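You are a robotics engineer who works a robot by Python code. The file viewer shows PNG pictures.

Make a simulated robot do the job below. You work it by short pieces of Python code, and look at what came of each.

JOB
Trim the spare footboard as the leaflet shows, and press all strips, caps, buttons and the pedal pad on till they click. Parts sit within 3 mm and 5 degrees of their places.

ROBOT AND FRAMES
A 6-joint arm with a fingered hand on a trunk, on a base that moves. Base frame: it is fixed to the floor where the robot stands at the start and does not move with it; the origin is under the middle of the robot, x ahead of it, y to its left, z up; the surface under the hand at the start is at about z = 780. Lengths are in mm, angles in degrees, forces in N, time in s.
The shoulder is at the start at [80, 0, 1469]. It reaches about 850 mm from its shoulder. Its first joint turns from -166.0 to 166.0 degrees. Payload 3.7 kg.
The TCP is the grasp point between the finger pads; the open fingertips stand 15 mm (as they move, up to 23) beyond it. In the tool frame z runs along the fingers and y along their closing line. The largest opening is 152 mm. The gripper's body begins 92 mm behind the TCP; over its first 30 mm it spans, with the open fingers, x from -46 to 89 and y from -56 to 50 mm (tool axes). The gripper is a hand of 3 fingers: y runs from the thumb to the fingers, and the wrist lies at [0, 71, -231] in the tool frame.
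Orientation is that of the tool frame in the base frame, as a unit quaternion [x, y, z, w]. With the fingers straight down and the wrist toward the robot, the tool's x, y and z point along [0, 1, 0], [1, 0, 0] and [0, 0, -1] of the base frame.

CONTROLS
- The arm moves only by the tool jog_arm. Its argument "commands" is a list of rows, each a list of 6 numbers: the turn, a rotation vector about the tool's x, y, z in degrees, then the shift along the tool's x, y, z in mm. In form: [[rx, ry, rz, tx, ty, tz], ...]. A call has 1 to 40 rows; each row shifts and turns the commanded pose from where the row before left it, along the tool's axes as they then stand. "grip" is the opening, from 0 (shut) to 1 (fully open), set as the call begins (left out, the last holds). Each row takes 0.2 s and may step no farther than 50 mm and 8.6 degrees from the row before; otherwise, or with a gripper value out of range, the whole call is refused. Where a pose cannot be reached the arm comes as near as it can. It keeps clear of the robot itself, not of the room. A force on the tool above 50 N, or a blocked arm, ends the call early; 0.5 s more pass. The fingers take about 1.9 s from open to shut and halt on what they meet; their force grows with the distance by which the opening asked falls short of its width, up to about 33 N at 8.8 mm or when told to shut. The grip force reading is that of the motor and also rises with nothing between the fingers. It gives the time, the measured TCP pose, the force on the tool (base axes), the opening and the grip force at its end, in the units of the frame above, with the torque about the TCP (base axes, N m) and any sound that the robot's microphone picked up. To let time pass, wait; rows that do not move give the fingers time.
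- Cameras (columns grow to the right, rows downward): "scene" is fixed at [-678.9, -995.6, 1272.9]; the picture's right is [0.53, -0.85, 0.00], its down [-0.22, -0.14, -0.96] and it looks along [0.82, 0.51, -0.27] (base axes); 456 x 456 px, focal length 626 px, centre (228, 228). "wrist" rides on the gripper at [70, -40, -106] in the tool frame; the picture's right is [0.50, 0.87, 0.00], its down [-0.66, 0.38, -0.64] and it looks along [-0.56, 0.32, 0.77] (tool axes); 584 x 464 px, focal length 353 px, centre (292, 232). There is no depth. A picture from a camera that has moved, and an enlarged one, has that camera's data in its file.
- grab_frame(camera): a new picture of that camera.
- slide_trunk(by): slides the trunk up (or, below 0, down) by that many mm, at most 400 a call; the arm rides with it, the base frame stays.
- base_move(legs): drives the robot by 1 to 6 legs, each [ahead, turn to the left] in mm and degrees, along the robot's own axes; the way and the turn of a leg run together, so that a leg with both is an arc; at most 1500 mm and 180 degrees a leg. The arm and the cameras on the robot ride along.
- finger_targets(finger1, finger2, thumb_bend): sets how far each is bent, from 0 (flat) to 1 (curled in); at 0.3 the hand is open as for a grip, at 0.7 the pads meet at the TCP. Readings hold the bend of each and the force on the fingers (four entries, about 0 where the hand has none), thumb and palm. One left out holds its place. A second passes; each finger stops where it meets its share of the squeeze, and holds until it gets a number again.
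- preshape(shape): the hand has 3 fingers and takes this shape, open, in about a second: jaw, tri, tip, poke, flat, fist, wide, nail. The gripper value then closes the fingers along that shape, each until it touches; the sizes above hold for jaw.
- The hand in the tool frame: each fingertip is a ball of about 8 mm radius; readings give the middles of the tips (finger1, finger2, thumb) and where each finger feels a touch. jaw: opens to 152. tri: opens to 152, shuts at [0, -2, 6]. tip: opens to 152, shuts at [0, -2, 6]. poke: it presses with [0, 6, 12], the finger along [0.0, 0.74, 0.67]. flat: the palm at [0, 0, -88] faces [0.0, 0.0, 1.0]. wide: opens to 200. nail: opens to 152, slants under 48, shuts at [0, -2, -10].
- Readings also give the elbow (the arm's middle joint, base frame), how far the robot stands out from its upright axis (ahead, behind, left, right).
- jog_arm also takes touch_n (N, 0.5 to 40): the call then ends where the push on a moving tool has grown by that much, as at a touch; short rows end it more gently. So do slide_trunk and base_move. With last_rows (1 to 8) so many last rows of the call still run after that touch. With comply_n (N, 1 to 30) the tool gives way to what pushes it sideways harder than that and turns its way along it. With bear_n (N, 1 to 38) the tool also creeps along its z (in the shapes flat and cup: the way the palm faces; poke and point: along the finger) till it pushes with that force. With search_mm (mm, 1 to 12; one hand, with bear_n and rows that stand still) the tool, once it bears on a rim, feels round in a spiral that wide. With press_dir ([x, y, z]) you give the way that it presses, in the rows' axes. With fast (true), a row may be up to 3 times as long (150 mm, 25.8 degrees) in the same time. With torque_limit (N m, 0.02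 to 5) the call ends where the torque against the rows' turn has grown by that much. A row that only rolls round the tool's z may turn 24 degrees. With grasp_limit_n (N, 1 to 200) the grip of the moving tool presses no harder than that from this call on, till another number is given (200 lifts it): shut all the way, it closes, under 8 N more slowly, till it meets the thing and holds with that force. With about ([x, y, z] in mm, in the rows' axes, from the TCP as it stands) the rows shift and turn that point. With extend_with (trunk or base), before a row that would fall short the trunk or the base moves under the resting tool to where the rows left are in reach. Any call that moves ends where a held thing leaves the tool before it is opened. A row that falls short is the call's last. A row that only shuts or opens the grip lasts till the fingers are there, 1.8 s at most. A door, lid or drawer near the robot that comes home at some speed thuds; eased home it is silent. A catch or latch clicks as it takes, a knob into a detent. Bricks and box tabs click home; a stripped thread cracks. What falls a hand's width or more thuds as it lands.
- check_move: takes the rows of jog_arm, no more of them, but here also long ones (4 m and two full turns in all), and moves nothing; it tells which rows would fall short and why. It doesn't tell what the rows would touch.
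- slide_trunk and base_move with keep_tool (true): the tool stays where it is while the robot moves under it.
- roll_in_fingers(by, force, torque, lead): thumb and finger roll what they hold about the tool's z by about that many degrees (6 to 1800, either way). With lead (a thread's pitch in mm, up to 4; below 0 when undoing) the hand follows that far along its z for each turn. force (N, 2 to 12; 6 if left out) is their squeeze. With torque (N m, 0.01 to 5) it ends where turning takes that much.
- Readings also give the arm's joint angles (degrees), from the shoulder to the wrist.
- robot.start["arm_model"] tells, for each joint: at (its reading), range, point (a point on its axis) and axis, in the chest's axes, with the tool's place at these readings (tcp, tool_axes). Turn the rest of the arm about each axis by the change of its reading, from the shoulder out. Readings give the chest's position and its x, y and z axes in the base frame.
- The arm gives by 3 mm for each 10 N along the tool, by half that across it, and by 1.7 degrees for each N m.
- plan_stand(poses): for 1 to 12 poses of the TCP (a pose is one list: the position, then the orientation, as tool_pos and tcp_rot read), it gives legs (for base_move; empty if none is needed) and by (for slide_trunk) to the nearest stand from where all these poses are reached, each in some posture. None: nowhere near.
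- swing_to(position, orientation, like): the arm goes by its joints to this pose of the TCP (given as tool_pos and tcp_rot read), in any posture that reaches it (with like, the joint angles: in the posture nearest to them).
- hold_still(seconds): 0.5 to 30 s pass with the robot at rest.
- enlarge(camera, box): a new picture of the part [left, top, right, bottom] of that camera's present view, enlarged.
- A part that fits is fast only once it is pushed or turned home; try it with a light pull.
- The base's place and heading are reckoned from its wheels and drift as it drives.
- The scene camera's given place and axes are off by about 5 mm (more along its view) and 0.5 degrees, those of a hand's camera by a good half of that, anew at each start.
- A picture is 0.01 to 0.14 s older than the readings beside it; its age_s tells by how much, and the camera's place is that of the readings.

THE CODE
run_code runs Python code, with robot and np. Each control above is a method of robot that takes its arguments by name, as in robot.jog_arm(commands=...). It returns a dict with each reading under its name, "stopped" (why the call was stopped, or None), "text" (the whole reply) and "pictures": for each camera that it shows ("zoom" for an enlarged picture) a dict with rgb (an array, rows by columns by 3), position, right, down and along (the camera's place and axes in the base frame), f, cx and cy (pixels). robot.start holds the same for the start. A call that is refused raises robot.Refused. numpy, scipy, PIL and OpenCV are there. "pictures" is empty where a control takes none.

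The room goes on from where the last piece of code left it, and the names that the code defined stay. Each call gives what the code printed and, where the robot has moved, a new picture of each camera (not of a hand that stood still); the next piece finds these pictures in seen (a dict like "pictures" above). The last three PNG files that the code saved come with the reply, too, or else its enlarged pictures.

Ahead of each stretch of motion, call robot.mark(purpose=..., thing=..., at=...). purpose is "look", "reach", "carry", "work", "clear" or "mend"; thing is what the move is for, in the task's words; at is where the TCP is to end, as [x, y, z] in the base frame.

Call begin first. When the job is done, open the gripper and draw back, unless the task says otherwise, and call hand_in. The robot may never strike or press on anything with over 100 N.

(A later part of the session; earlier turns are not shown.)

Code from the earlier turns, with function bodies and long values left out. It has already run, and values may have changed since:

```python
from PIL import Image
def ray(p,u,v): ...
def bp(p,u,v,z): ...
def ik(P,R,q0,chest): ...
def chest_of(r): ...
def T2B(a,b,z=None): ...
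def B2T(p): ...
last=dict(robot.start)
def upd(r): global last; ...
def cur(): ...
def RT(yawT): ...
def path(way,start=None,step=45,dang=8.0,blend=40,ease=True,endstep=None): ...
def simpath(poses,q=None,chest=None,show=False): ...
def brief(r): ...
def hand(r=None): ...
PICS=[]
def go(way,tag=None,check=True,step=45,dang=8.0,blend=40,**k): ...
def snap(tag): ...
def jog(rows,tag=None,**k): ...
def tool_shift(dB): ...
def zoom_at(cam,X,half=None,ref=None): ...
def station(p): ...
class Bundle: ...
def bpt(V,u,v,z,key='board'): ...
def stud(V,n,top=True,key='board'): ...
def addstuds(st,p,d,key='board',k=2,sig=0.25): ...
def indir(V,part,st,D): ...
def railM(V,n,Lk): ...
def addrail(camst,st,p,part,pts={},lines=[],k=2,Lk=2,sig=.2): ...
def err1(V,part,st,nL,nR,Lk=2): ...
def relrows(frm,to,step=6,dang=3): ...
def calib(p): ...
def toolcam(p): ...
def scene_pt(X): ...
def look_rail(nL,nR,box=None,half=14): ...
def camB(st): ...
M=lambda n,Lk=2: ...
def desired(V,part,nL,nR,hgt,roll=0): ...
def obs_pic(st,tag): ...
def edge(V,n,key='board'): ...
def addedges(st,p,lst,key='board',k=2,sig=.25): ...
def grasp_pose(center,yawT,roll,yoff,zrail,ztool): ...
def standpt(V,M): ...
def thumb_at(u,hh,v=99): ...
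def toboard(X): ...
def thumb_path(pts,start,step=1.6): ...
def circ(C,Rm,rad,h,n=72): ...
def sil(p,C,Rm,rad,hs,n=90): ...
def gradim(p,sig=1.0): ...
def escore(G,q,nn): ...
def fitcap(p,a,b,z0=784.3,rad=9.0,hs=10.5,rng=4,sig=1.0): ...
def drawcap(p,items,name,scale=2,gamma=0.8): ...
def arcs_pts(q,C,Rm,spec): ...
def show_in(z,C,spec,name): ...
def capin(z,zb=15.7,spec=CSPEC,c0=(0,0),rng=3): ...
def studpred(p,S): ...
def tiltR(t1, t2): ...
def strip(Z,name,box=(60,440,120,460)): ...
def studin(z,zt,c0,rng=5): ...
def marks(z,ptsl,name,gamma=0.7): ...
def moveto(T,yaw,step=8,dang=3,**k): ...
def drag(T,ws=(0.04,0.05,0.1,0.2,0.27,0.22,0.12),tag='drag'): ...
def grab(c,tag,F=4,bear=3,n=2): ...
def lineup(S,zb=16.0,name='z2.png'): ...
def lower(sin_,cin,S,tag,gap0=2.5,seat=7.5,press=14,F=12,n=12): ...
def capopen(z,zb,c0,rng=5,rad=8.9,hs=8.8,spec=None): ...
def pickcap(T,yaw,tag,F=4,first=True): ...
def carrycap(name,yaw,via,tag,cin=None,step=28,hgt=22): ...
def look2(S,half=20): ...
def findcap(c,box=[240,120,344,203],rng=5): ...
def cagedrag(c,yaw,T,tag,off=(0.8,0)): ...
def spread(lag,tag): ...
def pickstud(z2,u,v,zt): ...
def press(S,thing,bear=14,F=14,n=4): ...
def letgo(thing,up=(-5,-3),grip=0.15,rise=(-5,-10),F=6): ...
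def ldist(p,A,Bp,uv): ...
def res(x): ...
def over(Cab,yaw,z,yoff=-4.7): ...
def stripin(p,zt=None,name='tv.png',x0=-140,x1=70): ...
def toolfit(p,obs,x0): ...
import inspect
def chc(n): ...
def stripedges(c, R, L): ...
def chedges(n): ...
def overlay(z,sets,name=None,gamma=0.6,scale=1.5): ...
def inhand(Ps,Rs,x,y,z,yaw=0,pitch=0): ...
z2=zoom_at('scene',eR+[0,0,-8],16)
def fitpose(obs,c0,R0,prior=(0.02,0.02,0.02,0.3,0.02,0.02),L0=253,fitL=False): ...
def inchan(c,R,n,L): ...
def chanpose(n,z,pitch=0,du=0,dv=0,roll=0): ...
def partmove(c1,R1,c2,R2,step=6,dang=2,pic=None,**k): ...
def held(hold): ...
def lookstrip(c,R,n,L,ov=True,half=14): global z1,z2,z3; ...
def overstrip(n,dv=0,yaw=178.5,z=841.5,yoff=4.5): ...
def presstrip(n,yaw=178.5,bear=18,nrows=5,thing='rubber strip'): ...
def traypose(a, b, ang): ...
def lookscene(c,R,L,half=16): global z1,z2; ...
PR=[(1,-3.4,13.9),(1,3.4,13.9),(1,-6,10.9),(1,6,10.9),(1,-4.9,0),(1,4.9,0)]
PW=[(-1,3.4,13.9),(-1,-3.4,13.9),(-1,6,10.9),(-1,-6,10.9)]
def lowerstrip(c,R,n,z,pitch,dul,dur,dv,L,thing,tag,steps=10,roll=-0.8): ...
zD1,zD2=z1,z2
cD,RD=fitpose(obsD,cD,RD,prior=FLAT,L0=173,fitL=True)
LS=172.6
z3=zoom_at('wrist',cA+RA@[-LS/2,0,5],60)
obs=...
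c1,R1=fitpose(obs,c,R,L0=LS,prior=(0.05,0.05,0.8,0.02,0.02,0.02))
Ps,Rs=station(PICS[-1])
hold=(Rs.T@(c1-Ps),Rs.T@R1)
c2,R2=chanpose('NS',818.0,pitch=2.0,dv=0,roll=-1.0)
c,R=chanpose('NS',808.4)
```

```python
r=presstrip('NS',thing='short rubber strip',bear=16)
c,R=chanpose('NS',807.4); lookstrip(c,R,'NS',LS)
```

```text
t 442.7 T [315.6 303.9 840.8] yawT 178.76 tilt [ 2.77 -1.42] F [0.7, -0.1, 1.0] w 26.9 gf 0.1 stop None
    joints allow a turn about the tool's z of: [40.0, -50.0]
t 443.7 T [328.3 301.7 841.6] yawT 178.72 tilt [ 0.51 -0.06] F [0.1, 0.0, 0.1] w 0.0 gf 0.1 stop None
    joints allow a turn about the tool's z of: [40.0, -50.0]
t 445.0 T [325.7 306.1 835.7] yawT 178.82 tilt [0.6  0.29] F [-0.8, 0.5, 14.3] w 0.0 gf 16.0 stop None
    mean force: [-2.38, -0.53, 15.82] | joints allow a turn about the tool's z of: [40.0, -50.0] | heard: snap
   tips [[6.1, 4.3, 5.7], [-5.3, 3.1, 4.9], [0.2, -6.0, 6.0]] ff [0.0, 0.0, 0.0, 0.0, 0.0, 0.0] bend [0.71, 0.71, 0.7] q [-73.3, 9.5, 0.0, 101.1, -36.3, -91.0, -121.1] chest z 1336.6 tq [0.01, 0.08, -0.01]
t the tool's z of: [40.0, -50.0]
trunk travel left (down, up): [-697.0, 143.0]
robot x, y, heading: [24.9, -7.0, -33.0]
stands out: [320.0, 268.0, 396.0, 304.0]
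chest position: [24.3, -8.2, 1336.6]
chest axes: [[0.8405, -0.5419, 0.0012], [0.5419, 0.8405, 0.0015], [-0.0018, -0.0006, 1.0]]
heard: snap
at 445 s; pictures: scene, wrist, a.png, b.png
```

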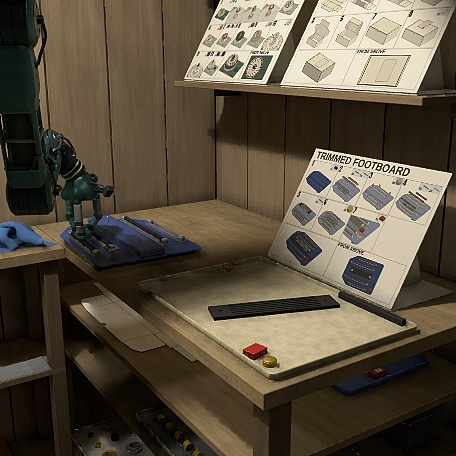

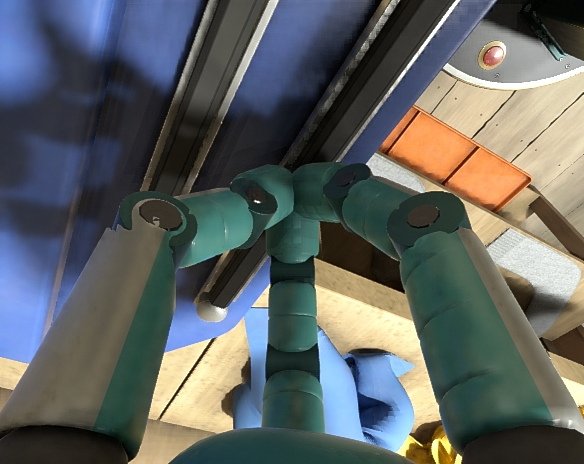

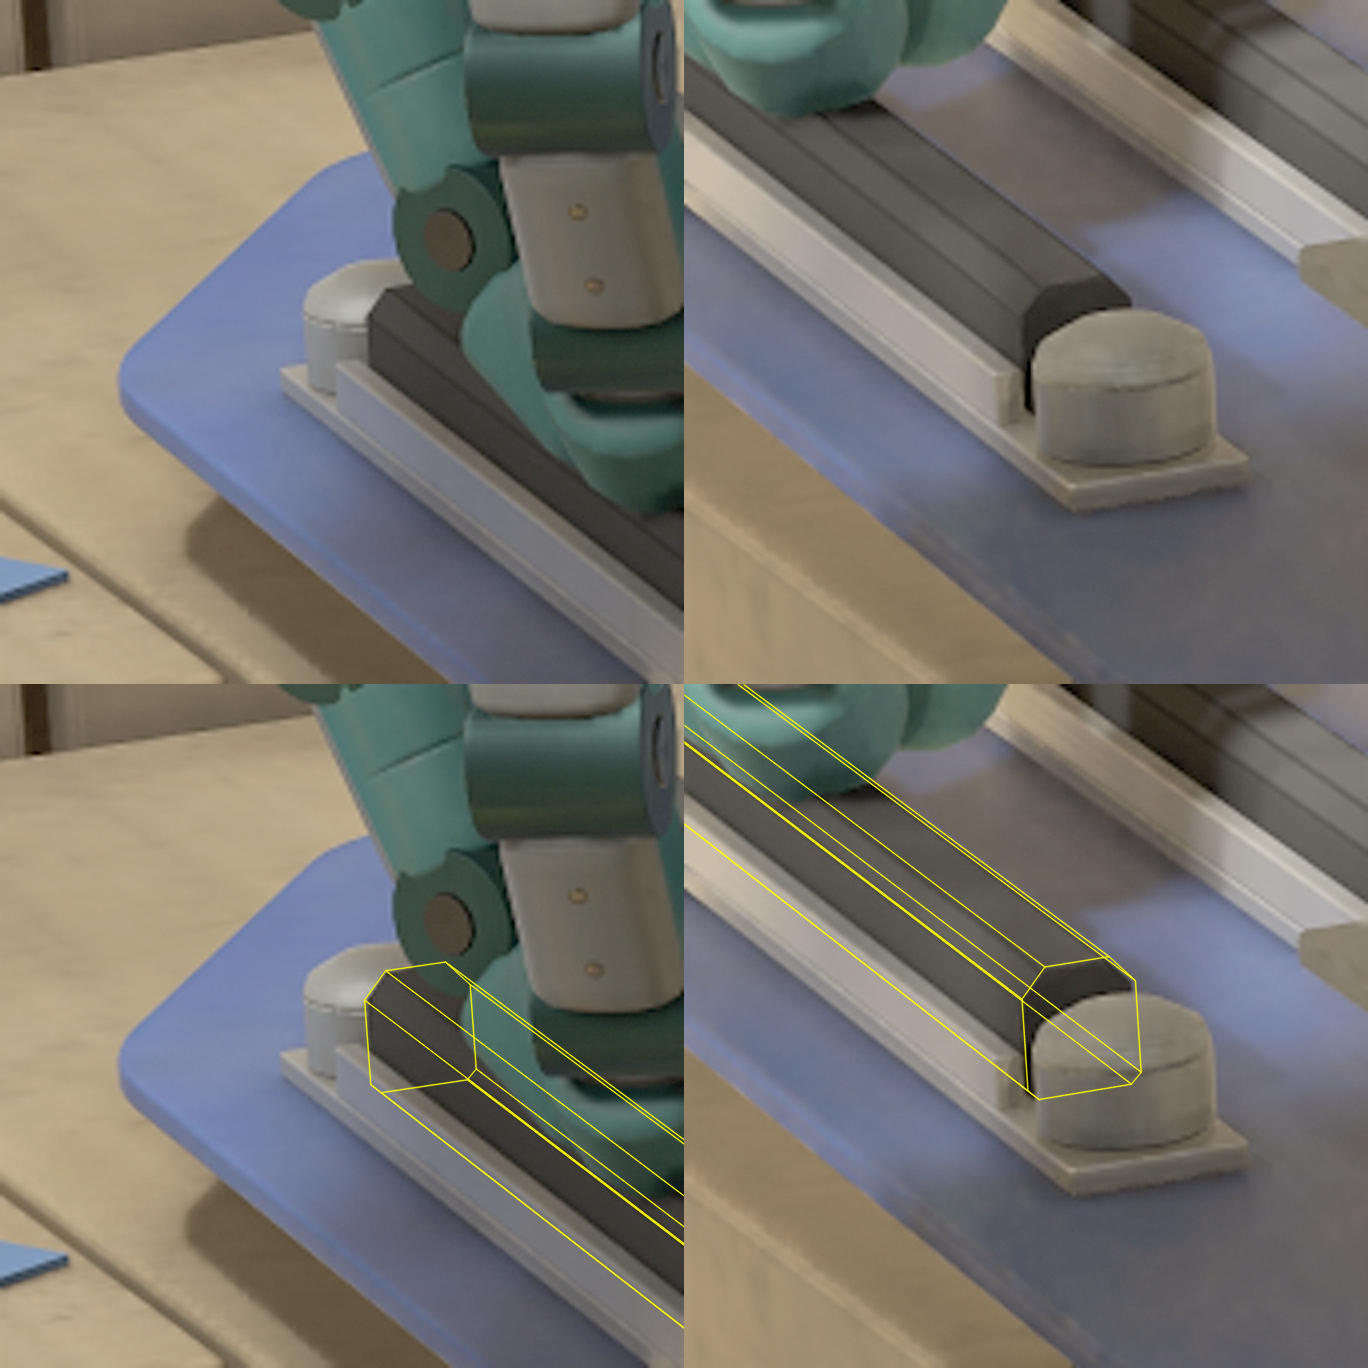

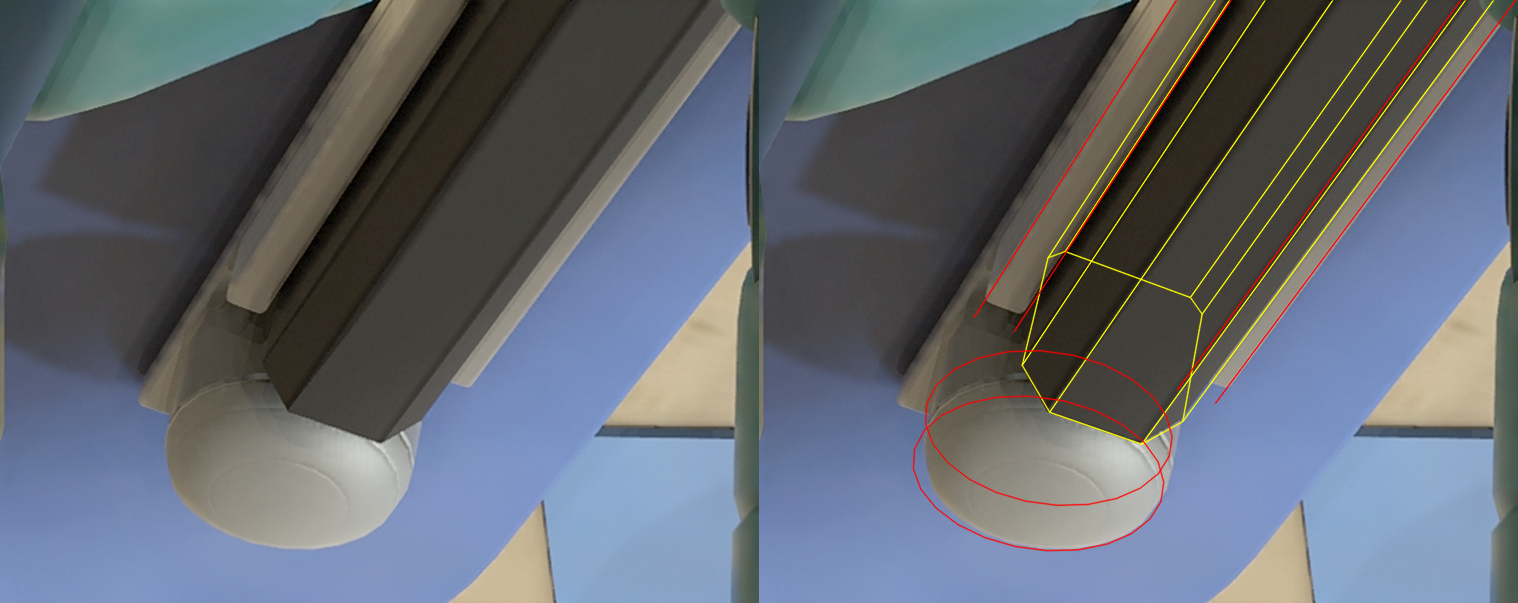

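```python
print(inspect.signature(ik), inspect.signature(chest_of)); ch0=chest_of(last); print(ch0)
q=calib(zD1)
for uv in ((160,357),(389,568),(79,478)): print('mat',B2T(bp(q,uv[0]/1.5,uv[1]/1.5,791.8)).round(1))
s=dict(robot.grab_frame(camera='scene')['pictures']['scene']); s['cam']='scene'; qs=calib(s)
for bot,top in (((670,638),(790,372)),((980,772),(1130,433))):
    X=bp(qs,bot[0]/2.5,bot[1]/2.5,786); o,d=ray(qs,top[0]/2.5,top[1]/2.5); oT=B2T(o); dT=B2T(o+d)-oT; XT=B2T(X)
    print('leaflet',XT.round(0),(oT+dT*(XT[1]-oT[1])/dT[1]).round(0))
def chest_at(z):
    c=list(ch0) if isinstance(ch0,(tuple,list)) else ch0
    P=np.array(c[0],float).copy(); P[2]=z; return (P,c[1])
q0=np.array([20,50,0,40,-10,-80,-130.])
for zc in (1100,1150,1200,1250):
  for lean in (0,3,6,9):
    out=[]
    for b in (-350,-370):
        R=tiltR(-lean,0)@RT(120.3); qq,e,el=ik(T2B(673,b,809),R,q0,chest_at(zc)); out.append((round(e,1),qq.round(0)[[1,3,5,6]].tolist(),round(el[2])))
    print(zc,lean,out)
print(B2T(tiltR(-5,0)@RT(120)@[0,0,1])-B2T([0,0,0]))
```

```text
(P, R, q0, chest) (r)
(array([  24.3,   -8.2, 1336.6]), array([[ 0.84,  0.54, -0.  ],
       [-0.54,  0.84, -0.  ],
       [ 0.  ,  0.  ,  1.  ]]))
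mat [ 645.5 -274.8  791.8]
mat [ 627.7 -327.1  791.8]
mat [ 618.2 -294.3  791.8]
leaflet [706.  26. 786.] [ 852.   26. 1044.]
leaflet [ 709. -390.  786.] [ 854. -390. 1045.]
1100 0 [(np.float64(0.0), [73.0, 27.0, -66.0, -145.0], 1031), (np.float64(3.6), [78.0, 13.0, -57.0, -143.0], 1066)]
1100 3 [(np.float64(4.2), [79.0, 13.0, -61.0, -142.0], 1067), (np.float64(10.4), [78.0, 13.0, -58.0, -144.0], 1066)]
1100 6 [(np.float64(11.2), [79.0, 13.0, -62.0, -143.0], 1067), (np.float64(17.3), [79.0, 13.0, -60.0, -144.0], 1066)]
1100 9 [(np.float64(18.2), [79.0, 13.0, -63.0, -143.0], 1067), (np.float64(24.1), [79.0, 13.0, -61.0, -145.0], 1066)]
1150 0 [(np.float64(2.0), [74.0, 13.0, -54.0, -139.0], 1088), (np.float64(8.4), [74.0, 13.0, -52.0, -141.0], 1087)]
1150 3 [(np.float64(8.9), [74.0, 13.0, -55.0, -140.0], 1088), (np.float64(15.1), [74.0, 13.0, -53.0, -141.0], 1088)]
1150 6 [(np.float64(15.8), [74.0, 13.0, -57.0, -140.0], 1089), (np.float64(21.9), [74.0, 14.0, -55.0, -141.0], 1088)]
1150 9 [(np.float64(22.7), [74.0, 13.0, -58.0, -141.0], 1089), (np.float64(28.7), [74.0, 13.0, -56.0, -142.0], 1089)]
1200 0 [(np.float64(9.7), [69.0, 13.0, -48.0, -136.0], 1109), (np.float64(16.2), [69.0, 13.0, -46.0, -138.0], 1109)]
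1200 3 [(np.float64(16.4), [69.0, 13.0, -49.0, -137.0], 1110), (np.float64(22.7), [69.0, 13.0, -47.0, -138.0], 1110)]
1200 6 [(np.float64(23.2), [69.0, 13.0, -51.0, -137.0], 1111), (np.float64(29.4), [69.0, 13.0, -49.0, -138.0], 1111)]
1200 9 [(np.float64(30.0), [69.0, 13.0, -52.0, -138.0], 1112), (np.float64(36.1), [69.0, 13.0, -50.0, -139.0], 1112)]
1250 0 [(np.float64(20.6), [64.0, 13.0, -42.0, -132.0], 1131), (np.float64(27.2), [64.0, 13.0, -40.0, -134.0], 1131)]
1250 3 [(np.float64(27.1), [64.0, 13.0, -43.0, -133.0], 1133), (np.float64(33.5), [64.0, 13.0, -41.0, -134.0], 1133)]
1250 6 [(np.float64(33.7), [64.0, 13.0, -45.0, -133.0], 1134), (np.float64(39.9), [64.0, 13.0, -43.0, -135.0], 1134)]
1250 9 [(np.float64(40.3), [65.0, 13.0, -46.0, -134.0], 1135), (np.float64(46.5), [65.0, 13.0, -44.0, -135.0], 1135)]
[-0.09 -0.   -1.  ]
at 445 s; pictures: none, as the robot has not moved
```

```python
for zc in (1100,1150,1200,1250,1300):
  for lean in (0,3,6,9,12):
    out=[]
    R=tiltR(lean,0)@RT(120.3); qq,e,el=ik(T2B(673,-368,809),R,q0,chest_at(zc)); out.append((float(round(e,1)),qq.round(0)[[1,3,5,6]].tolist(),round(el[2])))
    for z in (826,875):
        R=tiltR(lean,0)@RT(118.5); qq,e,el=ik(T2B(559,298,z),R,np.array([-50,40,0,60,-30,-100,-80.]),chest_at(zc)); out.append((float(round(e,1)),qq.round(0)[[1,3,5,6]].tolist(),round(el[2])))
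    print(zc,lean,out)
print([ (j['range']) for j in robot.start['arm_model']['joints']] if 'joints' in robot.start['arm_model'] else robot.start['arm_model'].keys())
```

```text
1100 0 [(3.0, [78.0, 13.0, -57.0, -143.0], 1066), (18.0, [64.0, 48.0, -115.0, -98.0], 984), (28.0, [76.0, 31.0, -115.0, -96.0], 1054)]
1100 3 [(0.0, [71.0, 29.0, -64.0, -146.0], 1024), (18.6, [60.0, 56.0, -115.0, -99.0], 961), (32.0, [72.0, 39.0, -115.0, -98.0], 1031)]
1100 6 [(0.0, [66.0, 40.0, -66.0, -148.0], 995), (17.2, [57.0, 63.0, -115.0, -100.0], 942), (32.6, [63.0, 60.0, -115.0, -104.0], 976)]
1100 9 [(0.0, [63.0, 47.0, -67.0, -148.0], 975), (14.3, [54.0, 69.0, -115.0, -101.0], 928), (29.5, [58.0, 69.0, -115.0, -106.0], 952)]
1100 12 [(0.0, [60.0, 53.0, -68.0, -148.0], 959), (10.3, [52.0, 73.0, -115.0, -100.0], 917), (25.0, [56.0, 74.0, -115.0, -106.0], 938)]
1150 0 [(7.7, [74.0, 13.0, -52.0, -141.0], 1087), (0.2, [56.0, 56.0, -115.0, -95.0], 990), (17.7, [64.0, 48.0, -115.0, -98.0], 1033)]
1150 3 [(1.0, [73.0, 13.0, -51.0, -140.0], 1086), (0.0, [54.0, 60.0, -115.0, -95.0], 978), (18.3, [60.0, 56.0, -115.0, -99.0], 1011)]
1150 6 [(0.0, [65.0, 32.0, -58.0, -144.0], 1037), (0.0, [52.0, 64.0, -115.0, -95.0], 968), (16.9, [57.0, 63.0, -115.0, -100.0], 992)]
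1150 9 [(0.0, [61.0, 41.0, -60.0, -145.0], 1013), (0.0, [50.0, 67.0, -114.0, -95.0], 958), (13.9, [54.0, 69.0, -115.0, -100.0], 978)]
1150 12 [(0.0, [57.0, 47.0, -60.0, -146.0], 995), (0.0, [48.0, 71.0, -113.0, -94.0], 949), (10.0, [52.0, 73.0, -115.0, -100.0], 967)]
1200 0 [(15.5, [69.0, 13.0, -46.0, -137.0], 1109), (0.0, [54.0, 50.0, -109.0, -89.0], 1027), (0.0, [56.0, 56.0, -115.0, -95.0], 1039)]
1200 3 [(9.0, [69.0, 13.0, -45.0, -137.0], 1108), (0.0, [51.0, 55.0, -109.0, -89.0], 1015), (0.0, [54.0, 60.0, -115.0, -95.0], 1028)]
1200 6 [(2.5, [68.0, 13.0, -43.0, -137.0], 1106), (0.0, [49.0, 59.0, -109.0, -89.0], 1004), (0.0, [52.0, 64.0, -114.0, -95.0], 1018)]
1200 9 [(0.0, [61.0, 29.0, -48.0, -141.0], 1067), (0.0, [47.0, 62.0, -109.0, -88.0], 994), (0.0, [50.0, 67.0, -114.0, -94.0], 1008)]
1200 12 [(0.0, [57.0, 38.0, -50.0, -142.0], 1042), (0.0, [45.0, 65.0, -108.0, -87.0], 985), (0.0, [48.0, 70.0, -113.0, -94.0], 999)]
1250 0 [(26.5, [64.0, 13.0, -40.0, -133.0], 1131), (0.0, [53.0, 40.0, -101.0, -82.0], 1076), (0.0, [54.0, 50.0, -109.0, -89.0], 1077)]
1250 3 [(20.2, [64.0, 13.0, -38.0, -133.0], 1130), (0.0, [50.0, 46.0, -102.0, -82.0], 1060), (0.0, [51.0, 55.0, -109.0, -89.0], 1065)]
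1250 6 [(14.1, [63.0, 13.0, -36.0, -133.0], 1128), (0.0, [48.0, 51.0, -102.0, -82.0], 1048), (0.0, [49.0, 59.0, -109.0, -89.0], 1054)]
1250 9 [(8.1, [63.0, 13.0, -34.0, -132.0], 1126), (0.0, [46.0, 54.0, -102.0, -81.0], 1037), (0.0, [47.0, 62.0, -109.0, -88.0], 1044)]
1250 12 [(2.3, [63.0, 13.0, -32.0, -132.0], 1124), (0.0, [44.0, 58.0, -102.0, -80.0], 1027), (0.0, [45.0, 65.0, -108.0, -87.0], 1035)]
1300 0 [(40.9, [59.0, 13.0, -34.0, -128.0], 1155), (1.5, [60.0, 13.0, -86.0, -70.0], 1163), (0.0, [54.0, 40.0, -101.0, -82.0], 1126)]
1300 3 [(35.1, [59.0, 13.0, -32.0, -128.0], 1153), (0.0, [54.0, 28.0, -91.0, -73.0], 1126), (0.0, [50.0, 46.0, -102.0, -82.0], 1110)]
1300 6 [(29.4, [58.0, 13.0, -30.0, -127.0], 1151), (0.0, [49.0, 36.0, -93.0, -73.0], 1105), (0.0, [48.0, 50.0, -102.0, -82.0], 1098)]
1300 9 [(23.8, [58.0, 13.0, -28.0, -126.0], 1149), (0.0, [46.0, 42.0, -94.0, -73.0], 1091), (0.0, [46.0, 54.0, -102.0, -81.0], 1087)]
1300 12 [(18.6, [58.0, 13.0, -26.0, -125.0], 1146), (0.0, [44.0, 46.0, -94.0, -72.0], 1079), (0.0, [44.0, 58.0, -102.0, -80.0], 1077)]
dict_keys(['at', 'range', 'point', 'axis', 'slides', 'tcp', 'tool_axes'])
at 445 s; pictures: none, as the robot has not moved
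```

```python
LEAN=5
RgD=tiltR(LEAN,0)@RT(120.3); RvD=tiltR(LEAN,0)@RT(0.3)
gD=cD+RD@np.array([-3,0,0])            # grip point, 3 mm left of the middle
def at_tool(pt,Rv,y,z): return pt-Rv@np.array([0,y,z])
Pf=at_tool(gD+[0,0,12],RvD,-4.4,14.5); print('fork pose',B2T(Pf))
Ph=Pf+[0,0,17]; DZ=186
way=[(T2B(335,295,880),RT(178)),(T2B(520,-60,975),tiltR(2,0)@RT(140)),(Ph+[0,0,DZ],RgD)]
poses=path(way,step=48,dang=8,blend=60); s=simpath(poses); print(len(poses),s); assert s['err']<1
robot.mark(purpose='clear',thing='short rubber strip',at=T2B(326,304,850).tolist())
r=jog([[0,0,0,0,0,-6],[0,0,0,0,0,-12]])
robot.mark(purpose='reach',thing='second short rubber strip',at=Ph.tolist())
r=go(way,step=48,dang=8,blend=60,grip=0.062,grasp_limit_n=14); hand()
dz=Ph[2]-cur()[0][2]; print(dz)
r=upd(robot.slide_trunk(by=float(dz))); brief(r); snap('D hover'); hand()
overlay(PICS[-1],[(stripedges(cD,RD,LS),(255,255,0))],'c.png',scale=2);
z3=zoom_at('wrist',cD+RD@[-LS/2,0,5],60); overlay(z3,[(stripedges(cD,RD,LS),(255,255,0))],'b.png',scale=1.5);
z=zoom_at('scene',gD+[0,0,25],22); overlay(z,[],'a.png');
```

```text
fork pose [ 671.56 -367.47  810.63]
19 {'err': np.float64(0.0), 'elbow_z': 1002, 'j6': -103, 'j7': 156, 'q': array([  21.72,   65.97,    0.  ,   34.01,  -18.9 ,  -61.31, -145.68])}
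t 445.9 T [325.8 303.5 848.6] yawT 178.72 tilt [0.48 0.1 ] F [0.2, 0.6, 0.6] w 0.0 gf 15.8 stop None
    joints allow a turn about the tool's z of: [40.0, -50.0]
t 450.1 T [ 671.8 -366.9 1011. ] yawT 120.18 tilt [4.86 0.06] F [-0.9, 0.0, -0.5] w 9.8 gf 0.1 stop None
    joints allow a turn about the tool's z of: [10.0, -20.0]
   tips [[10.8, 6.6, 6.4], [-11.7, 5.1, 6.1], [0.0, -12.7, 5.6]] ff [0.0, 0.0, 0.1, 0.0, 0.0, 0.0] bend [0.68, 0.68, 0.67] q [21.7, 66.9, 0.0, 31.2, -19.3, -59.7, -145.0] chest z 1336.8 tq [-0.01, -0.02, 0.01]
-183.36983447029536
t 453.0 T [ 671.8 -366.6  828.6] yawT 120.29 tilt [ 4.81 -0.09] F [0.7, -0.3, -0.3] w 9.8 gf 0.1 stop None
   tips [[10.8, 6.6, 6.4], [-11.7, 5.1, 6.1], [0.0, -12.7, 5.6]] ff [0.1, 0.1, 0.0, 0.0, 0.1, 0.0] bend [0.68, 0.68, 0.67] q [21.7, 66.7, 0.0, 31.5, -19.3, -59.7, -145.0] chest z 1155.8 tq [-0.02, 0.01, 0.04]
at 453 s; pictures: scene, wrist, c.png, b.png, a.png
```

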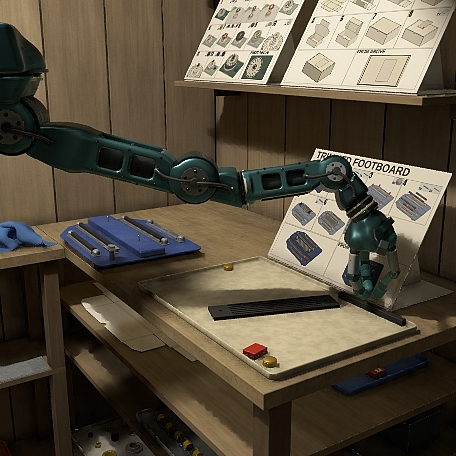

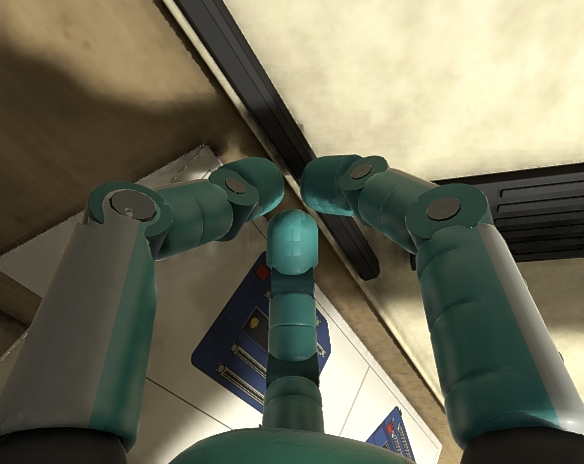

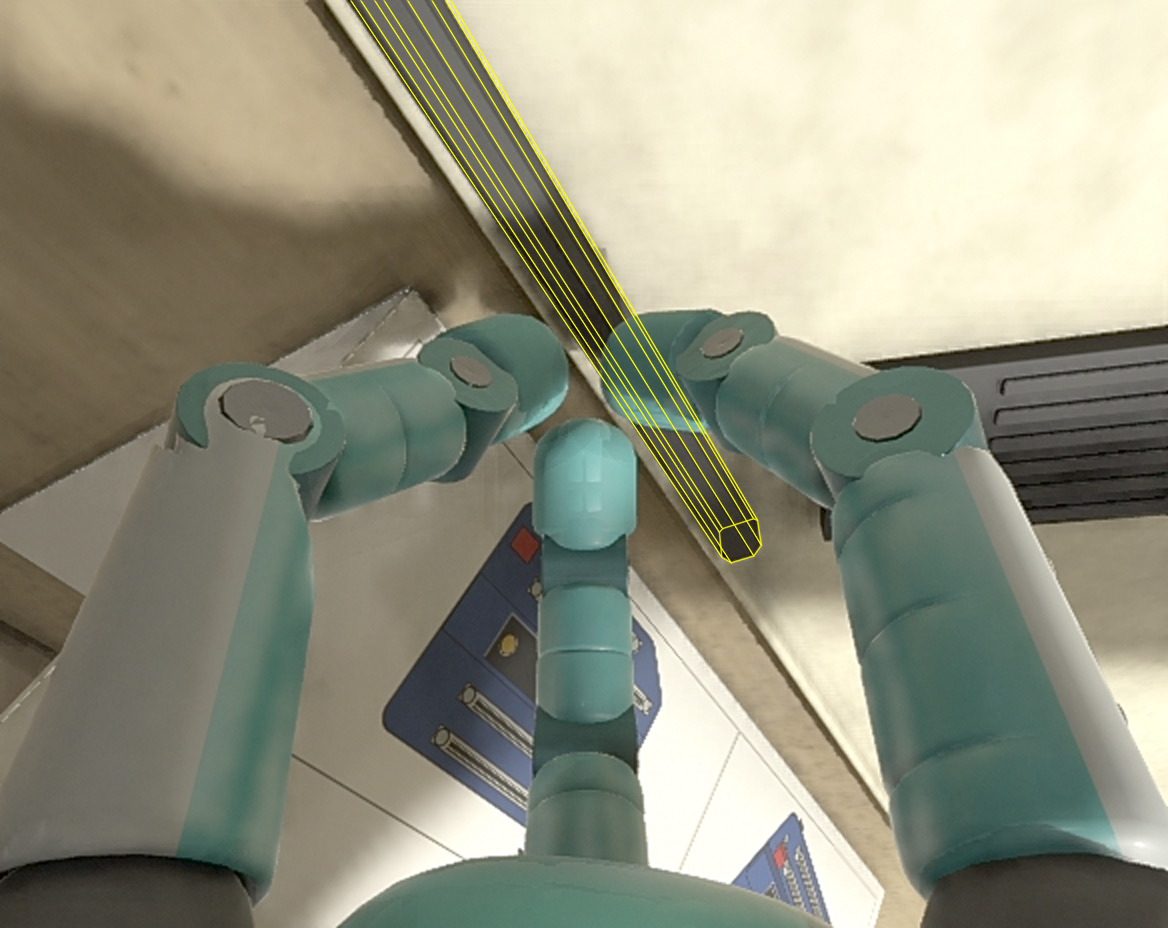

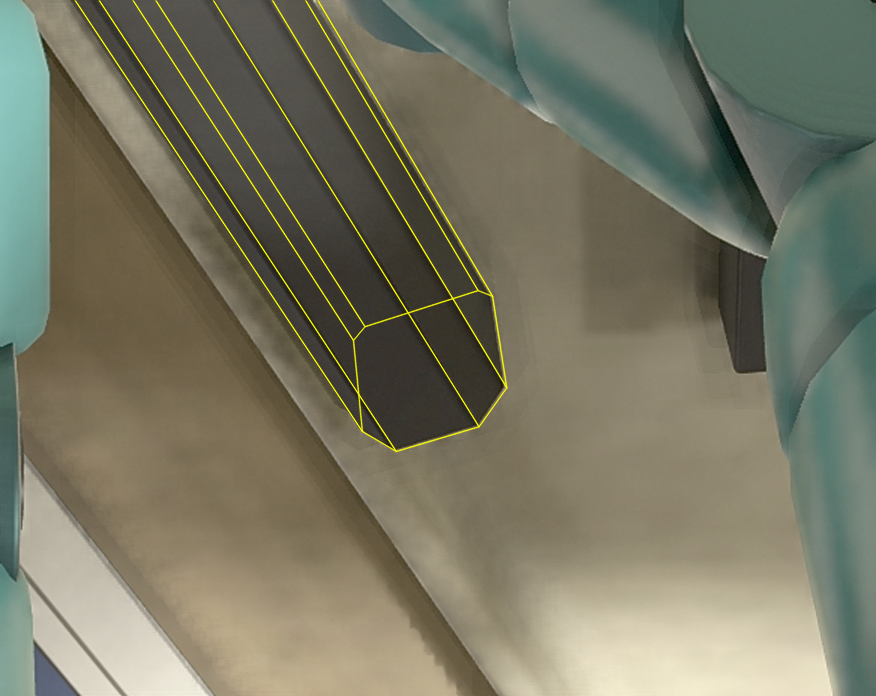

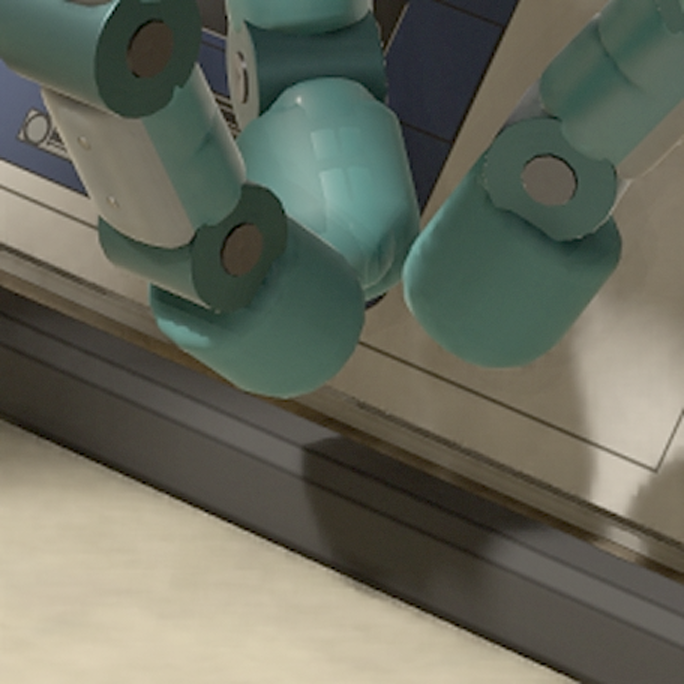

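```python
Ps,Rs=station(PICS[-1]); P1=Pf+[0,0,3]
robot.mark(purpose='reach',thing='second short rubber strip',at=Pf.tolist())
rows=relrows((Ps,Rs),(P1,RgD),step=5)+[[0,0,0]+(RgD.T@[0,0,-1.0]).tolist()]*6
r=jog(rows,touch_n=1.2,tag='D fork'); hand(); Ps,Rs=station(PICS[-1]); print(B2T(Ps),RvD.T@(gD+[0,0,12]-Ps))
z=zoom_at('scene',gD+[0,0,15],18); z1=zoom_at('scene',cD+RD@[LS/2,0,5],16)
Image.fromarray(np.hstack([overlay(z,[]),overlay(z1,[(stripedges(cD,RD,LS),(255,255,0))])])).save('a0.png')
dT=lambda a,b,z: T2B(a,b,z)-T2B(0,0,0)
robot.mark(purpose='work',thing='second short rubber strip (slide it off the tray rim)',at=(cur()[0]+dT(-22,-7,0)).tolist())
r=jog([[0,0,0]+tool_shift(dT(-2,-0.6,z_)) for z_ in (0,-0.2,-0.4)],tag='D drag1'); hand(); print(B2T(station(PICS[-1])[0]))
z=zoom_at('scene',gD+[0,0,15],18); z1=zoom_at('scene',cD+RD@[LS/2,0,5],16)
Image.fromarray(np.hstack([overlay(z,[]),overlay(z1,[(stripedges(cD,RD,LS),(255,255,0))])])).save('a.png')
z3=zoom_at('wrist',cD+RD@[-LS/2,0,5],60); overlay(z3,[(stripedges(cD,RD,LS),(255,255,0))],'b.png',scale=1.5);
```

```text
t 454.6 T [ 674.  -367.4  812.5] yawT 120.29 tilt [ 4.81 -0.09] F [-0.1, 0.1, 0.7] w 9.9 gf 0.1 stop stopped in row 5: the force on the tool changed by as much as was asked; the commanded pose now lies on the row's line, as far along as the tool got
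    touch: [-, [-7.3, 9.6, 16.1], -] | joints allow a turn about the tool's z of: [0.0, -20.0] | stopped in row 5: the force on the tool changed by as much as was asked; the commanded pose now lies on the row's line, as far along as the tool got
   tips [[10.8, 6.6, 6.4], [-11.7, 5.1, 6.1], [0.0, -12.7, 5.6]] ff [0.0, 0.3, 0.1, 0.1, 0.0, 0.1] bend [0.68, 0.68, 0.67] q [21.6, 67.1, 0.0, 27.0, -20.2, -56.0, -143.2] chest z 1155.7 tq [0.0, -0.03, -0.02]
[ 672.6  -366.75  812.32] [-0.71 -5.58 16.09]
t 455.6 T [ 667.8 -368.4  813.1] yawT 120.17 tilt [ 5.07 -0.09] F [1.4, 0.1, 1.7] w 9.8 gf 0.1 stop None
    touch: [-, [-7.0, 10.2, 15.6], -] | joints allow a turn about the tool's z of: [10.0, -20.0]
   tips [[10.8, 6.6, 6.4], [-12.6, 7.1, 5.3], [0.0, -12.7, 5.6]] ff [0.0, 2.8, 0.1, 0.1, 0.1, 0.0] bend [0.68, 0.67, 0.67] q [22.1, 64.8, 0.0, 32.4, -19.2, -58.6, -144.9] chest z 1155.8 tq [0.03, -0.07, -0.01]
[ 667.6  -368.09  813.11]
at 456 s; pictures: scene, wrist, a0.png, a.png, b.png
```

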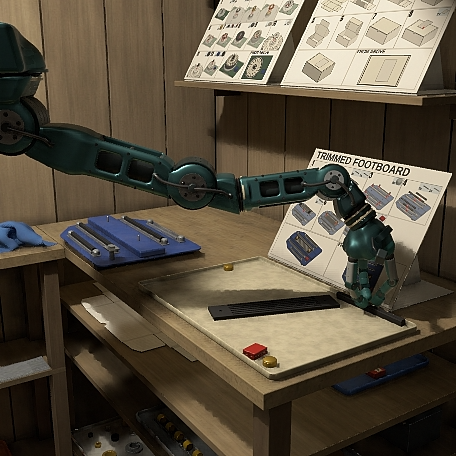

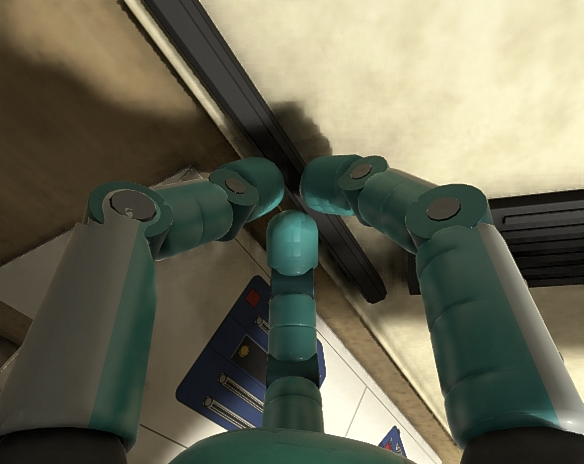

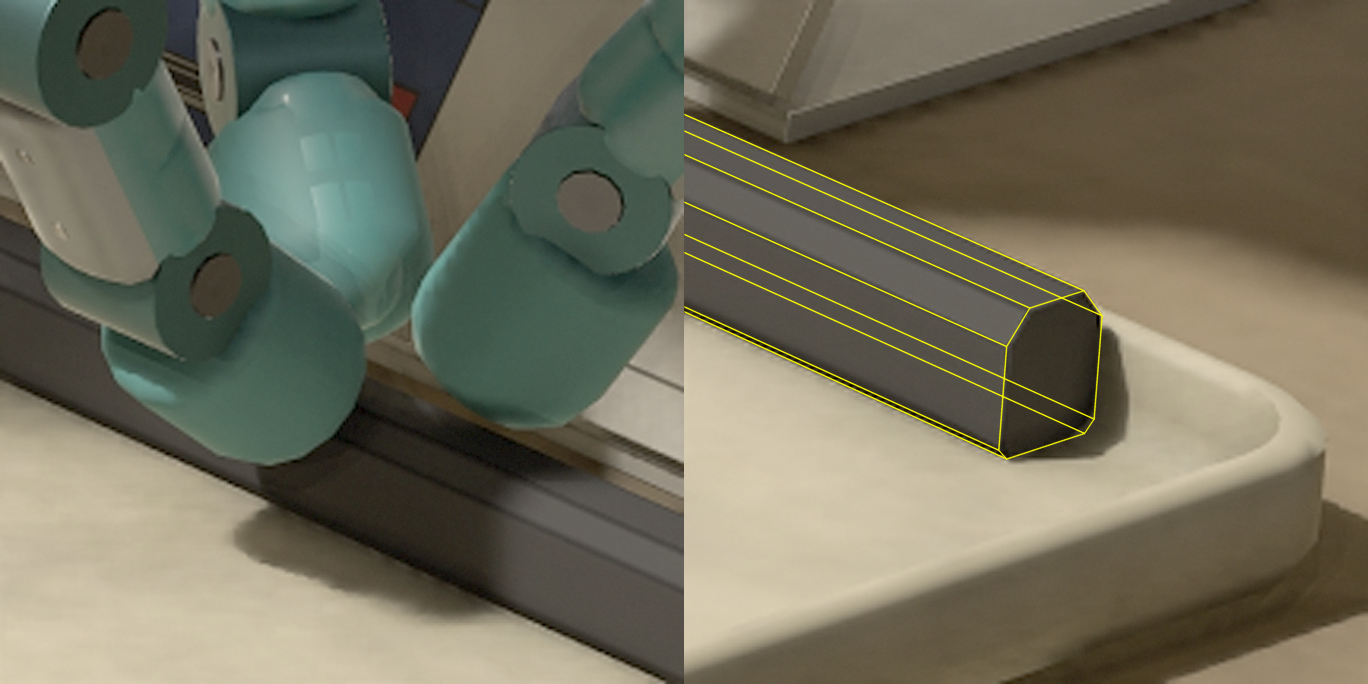

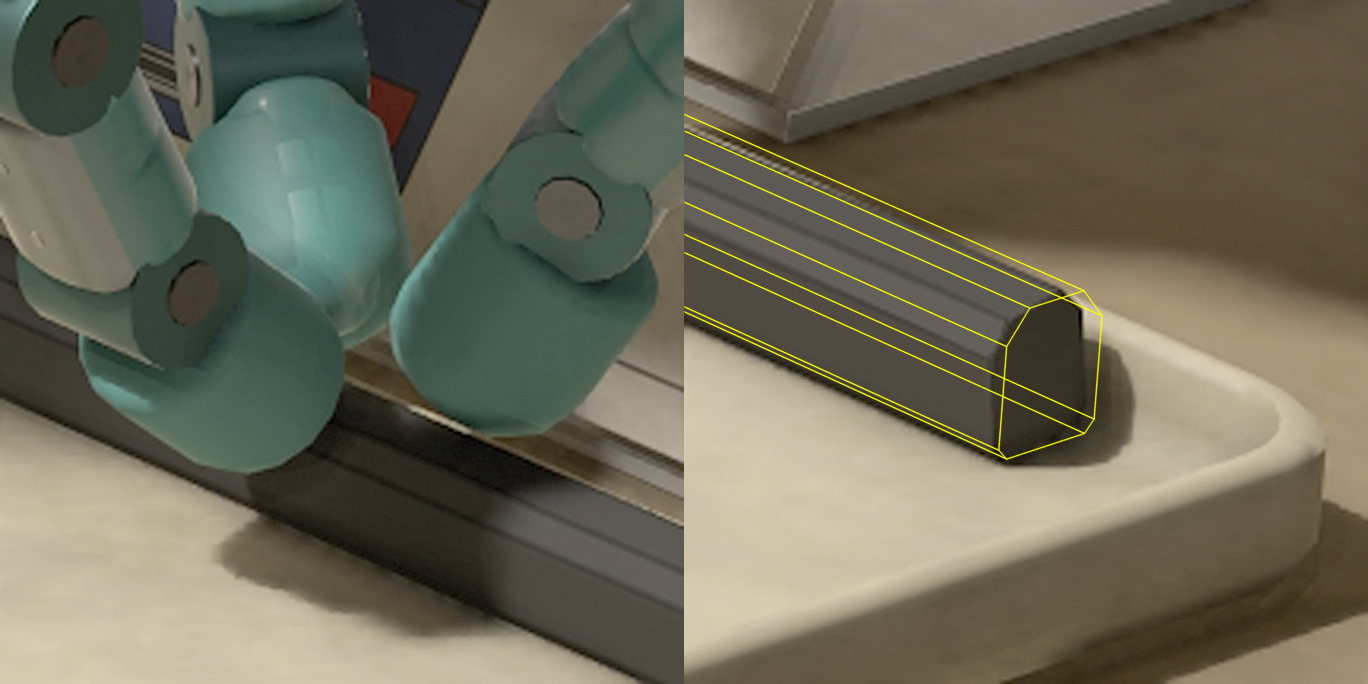

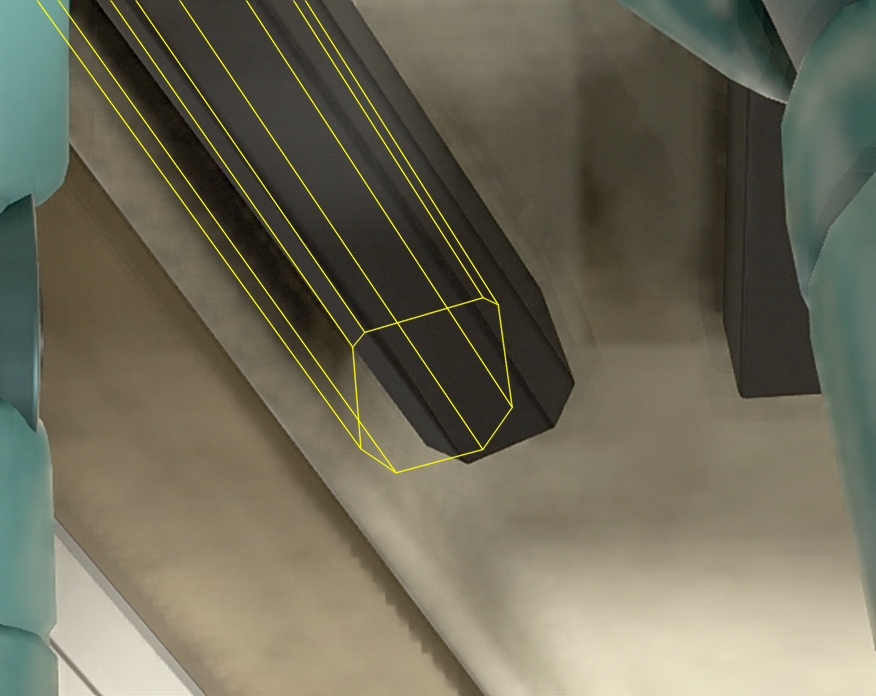

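```python
Ps,Rs=station(PICS[-1])
z=zoom_at('scene',gD+[0,0,12],14)
def tipmodel(Ps,Rs,tips):
    E=[]
    for t in tips:
        t=np.array(t); e=np.r_[t[:2]/np.linalg.norm(t[:2]),0]; g=np.array([-e[1],e[0],0])
        E.append(np.array([Ps+Rs@(t+e*1.0+[0,0,10.4]+g*s) for s in (-4.5,4.5)]))
        E.append(np.array([Ps+Rs@(t+e*a+[0,0,b]) for a,b in ((-7,0),(-6,4),(-1,9.8),(2,10.4),(14,1))]))
    return E
rim=[np.array([T2B(677.5,b,793.5) for b in (-300,-450)])]
overlay(z,[(tipmodel(Ps,Rs,last['fingertips']),(255,0,0)),(stripedges(cD,RD,LS),(255,255,0)),(rim,(0,255,255))],'a.png',scale=2.2);
z=zoom_at('scene',T2B(677,-470,790),12)
rim=[np.array([T2B(a,b,h) for b in (-440,-480)]) for a,h in ((677.5,793.5),(675,783.8))]
overlay(z,[(rim,(0,255,255))],'b.png',scale=1.5);
```

```text
at 456 s; pictures: a.png, b.png
```

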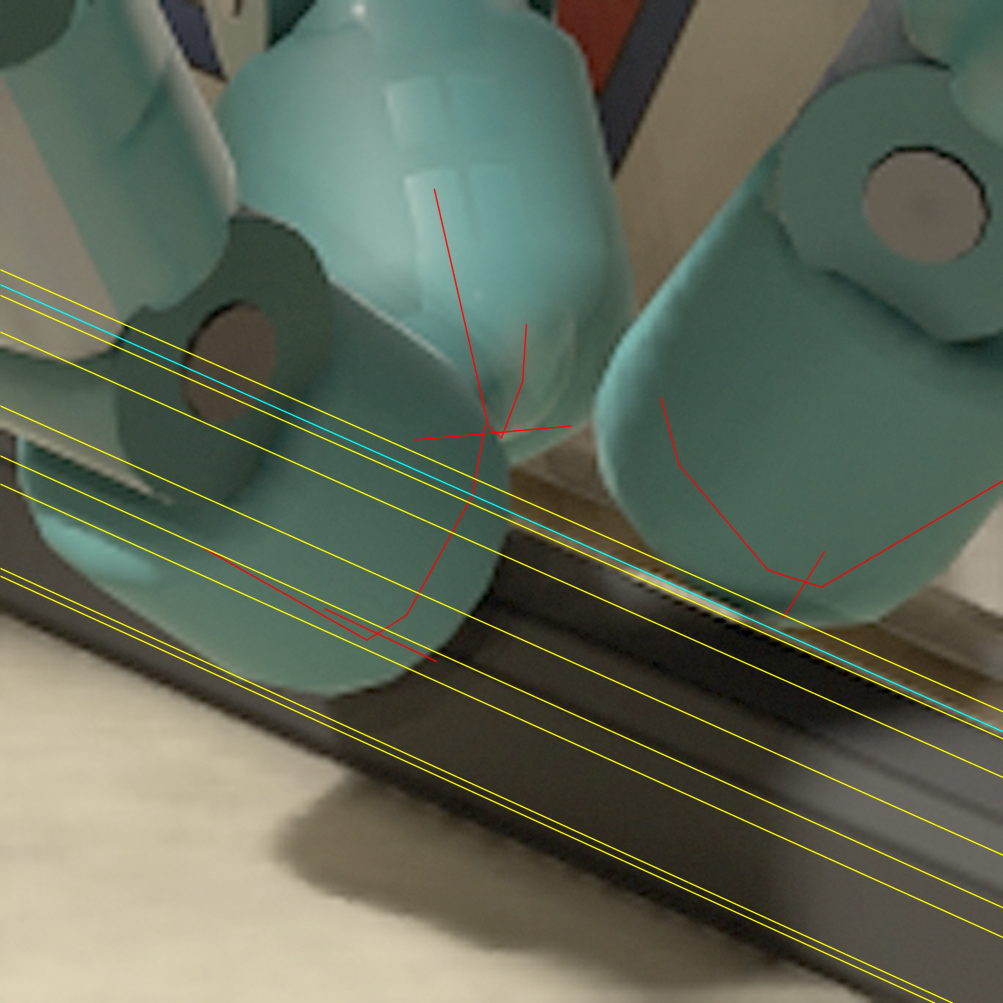

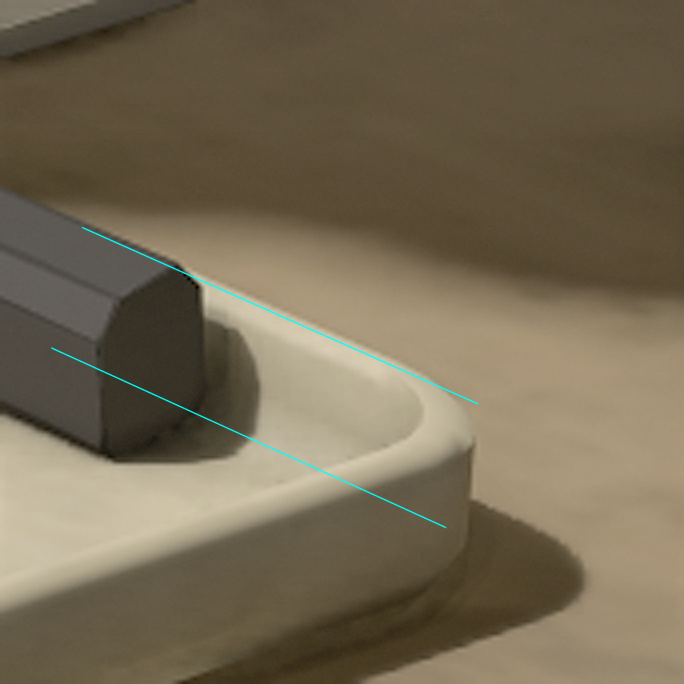

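```python
robot.mark(purpose='mend',thing='second short rubber strip',at=(cur()[0]+dT(4.5,0,-2)).tolist())
r=jog([[0,0,0]+tool_shift(dT(2.2,0,0.2))]*2+[[0,0,0]+tool_shift(dT(0,0,-1.0))]*5,touch_n=2.5,tag='D fork2'); hand(); Ps,Rs=station(PICS[-1]); print(B2T(Ps))
z=zoom_at('scene',gD+[0,0,12],14); z1=zoom_at('scene',cD+RD@[LS/2,0,5],16)
Image.fromarray(np.hstack([overlay(z,[]),overlay(z1,[(stripedges(cD,RD,LS),(255,255,0))])])).save('a.png')
z3=zoom_at('wrist',cD+RD@[-LS/2,0,5],60); overlay(z3,[(stripedges(cD,RD,LS),(255,255,0))],'b.png',scale=1.5);
```

```text
t 457.7 T [ 671.2 -368.8  810.4] yawT 120.29 tilt [ 4.91 -0.04] F [-0.5, 0.1, 1.5] w 10.0 gf 0.0 stop stopped in row 7: the force on the tool changed by as much as was asked; the commanded pose now lies on the row's line, as far along as the tool got
    touch: [[7.0, 3.3, 11.3], -, -] | joints allow a turn about the tool's z of: [0.0, -20.0] | stopped in row 7: the force on the tool changed by as much as was asked; the commanded pose now lies on the row's line, as far along as the tool got
   tips [[10.8, 6.6, 6.4], [-10.6, 7.1, 6.2], [0.0, -12.7, 5.6]] ff [0.9, 0.2, 0.0, 0.0, 0.0, 0.1] bend [0.68, 0.68, 0.67] q [21.9, 66.9, 0.0, 27.0, -20.1, -55.6, -143.5] chest z 1155.7 tq [0.03, 0.07, 0.0]
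[ 670.88 -369.11  809.7 ]
at 458 s; pictures: scene, wrist, a.png, b.png
```

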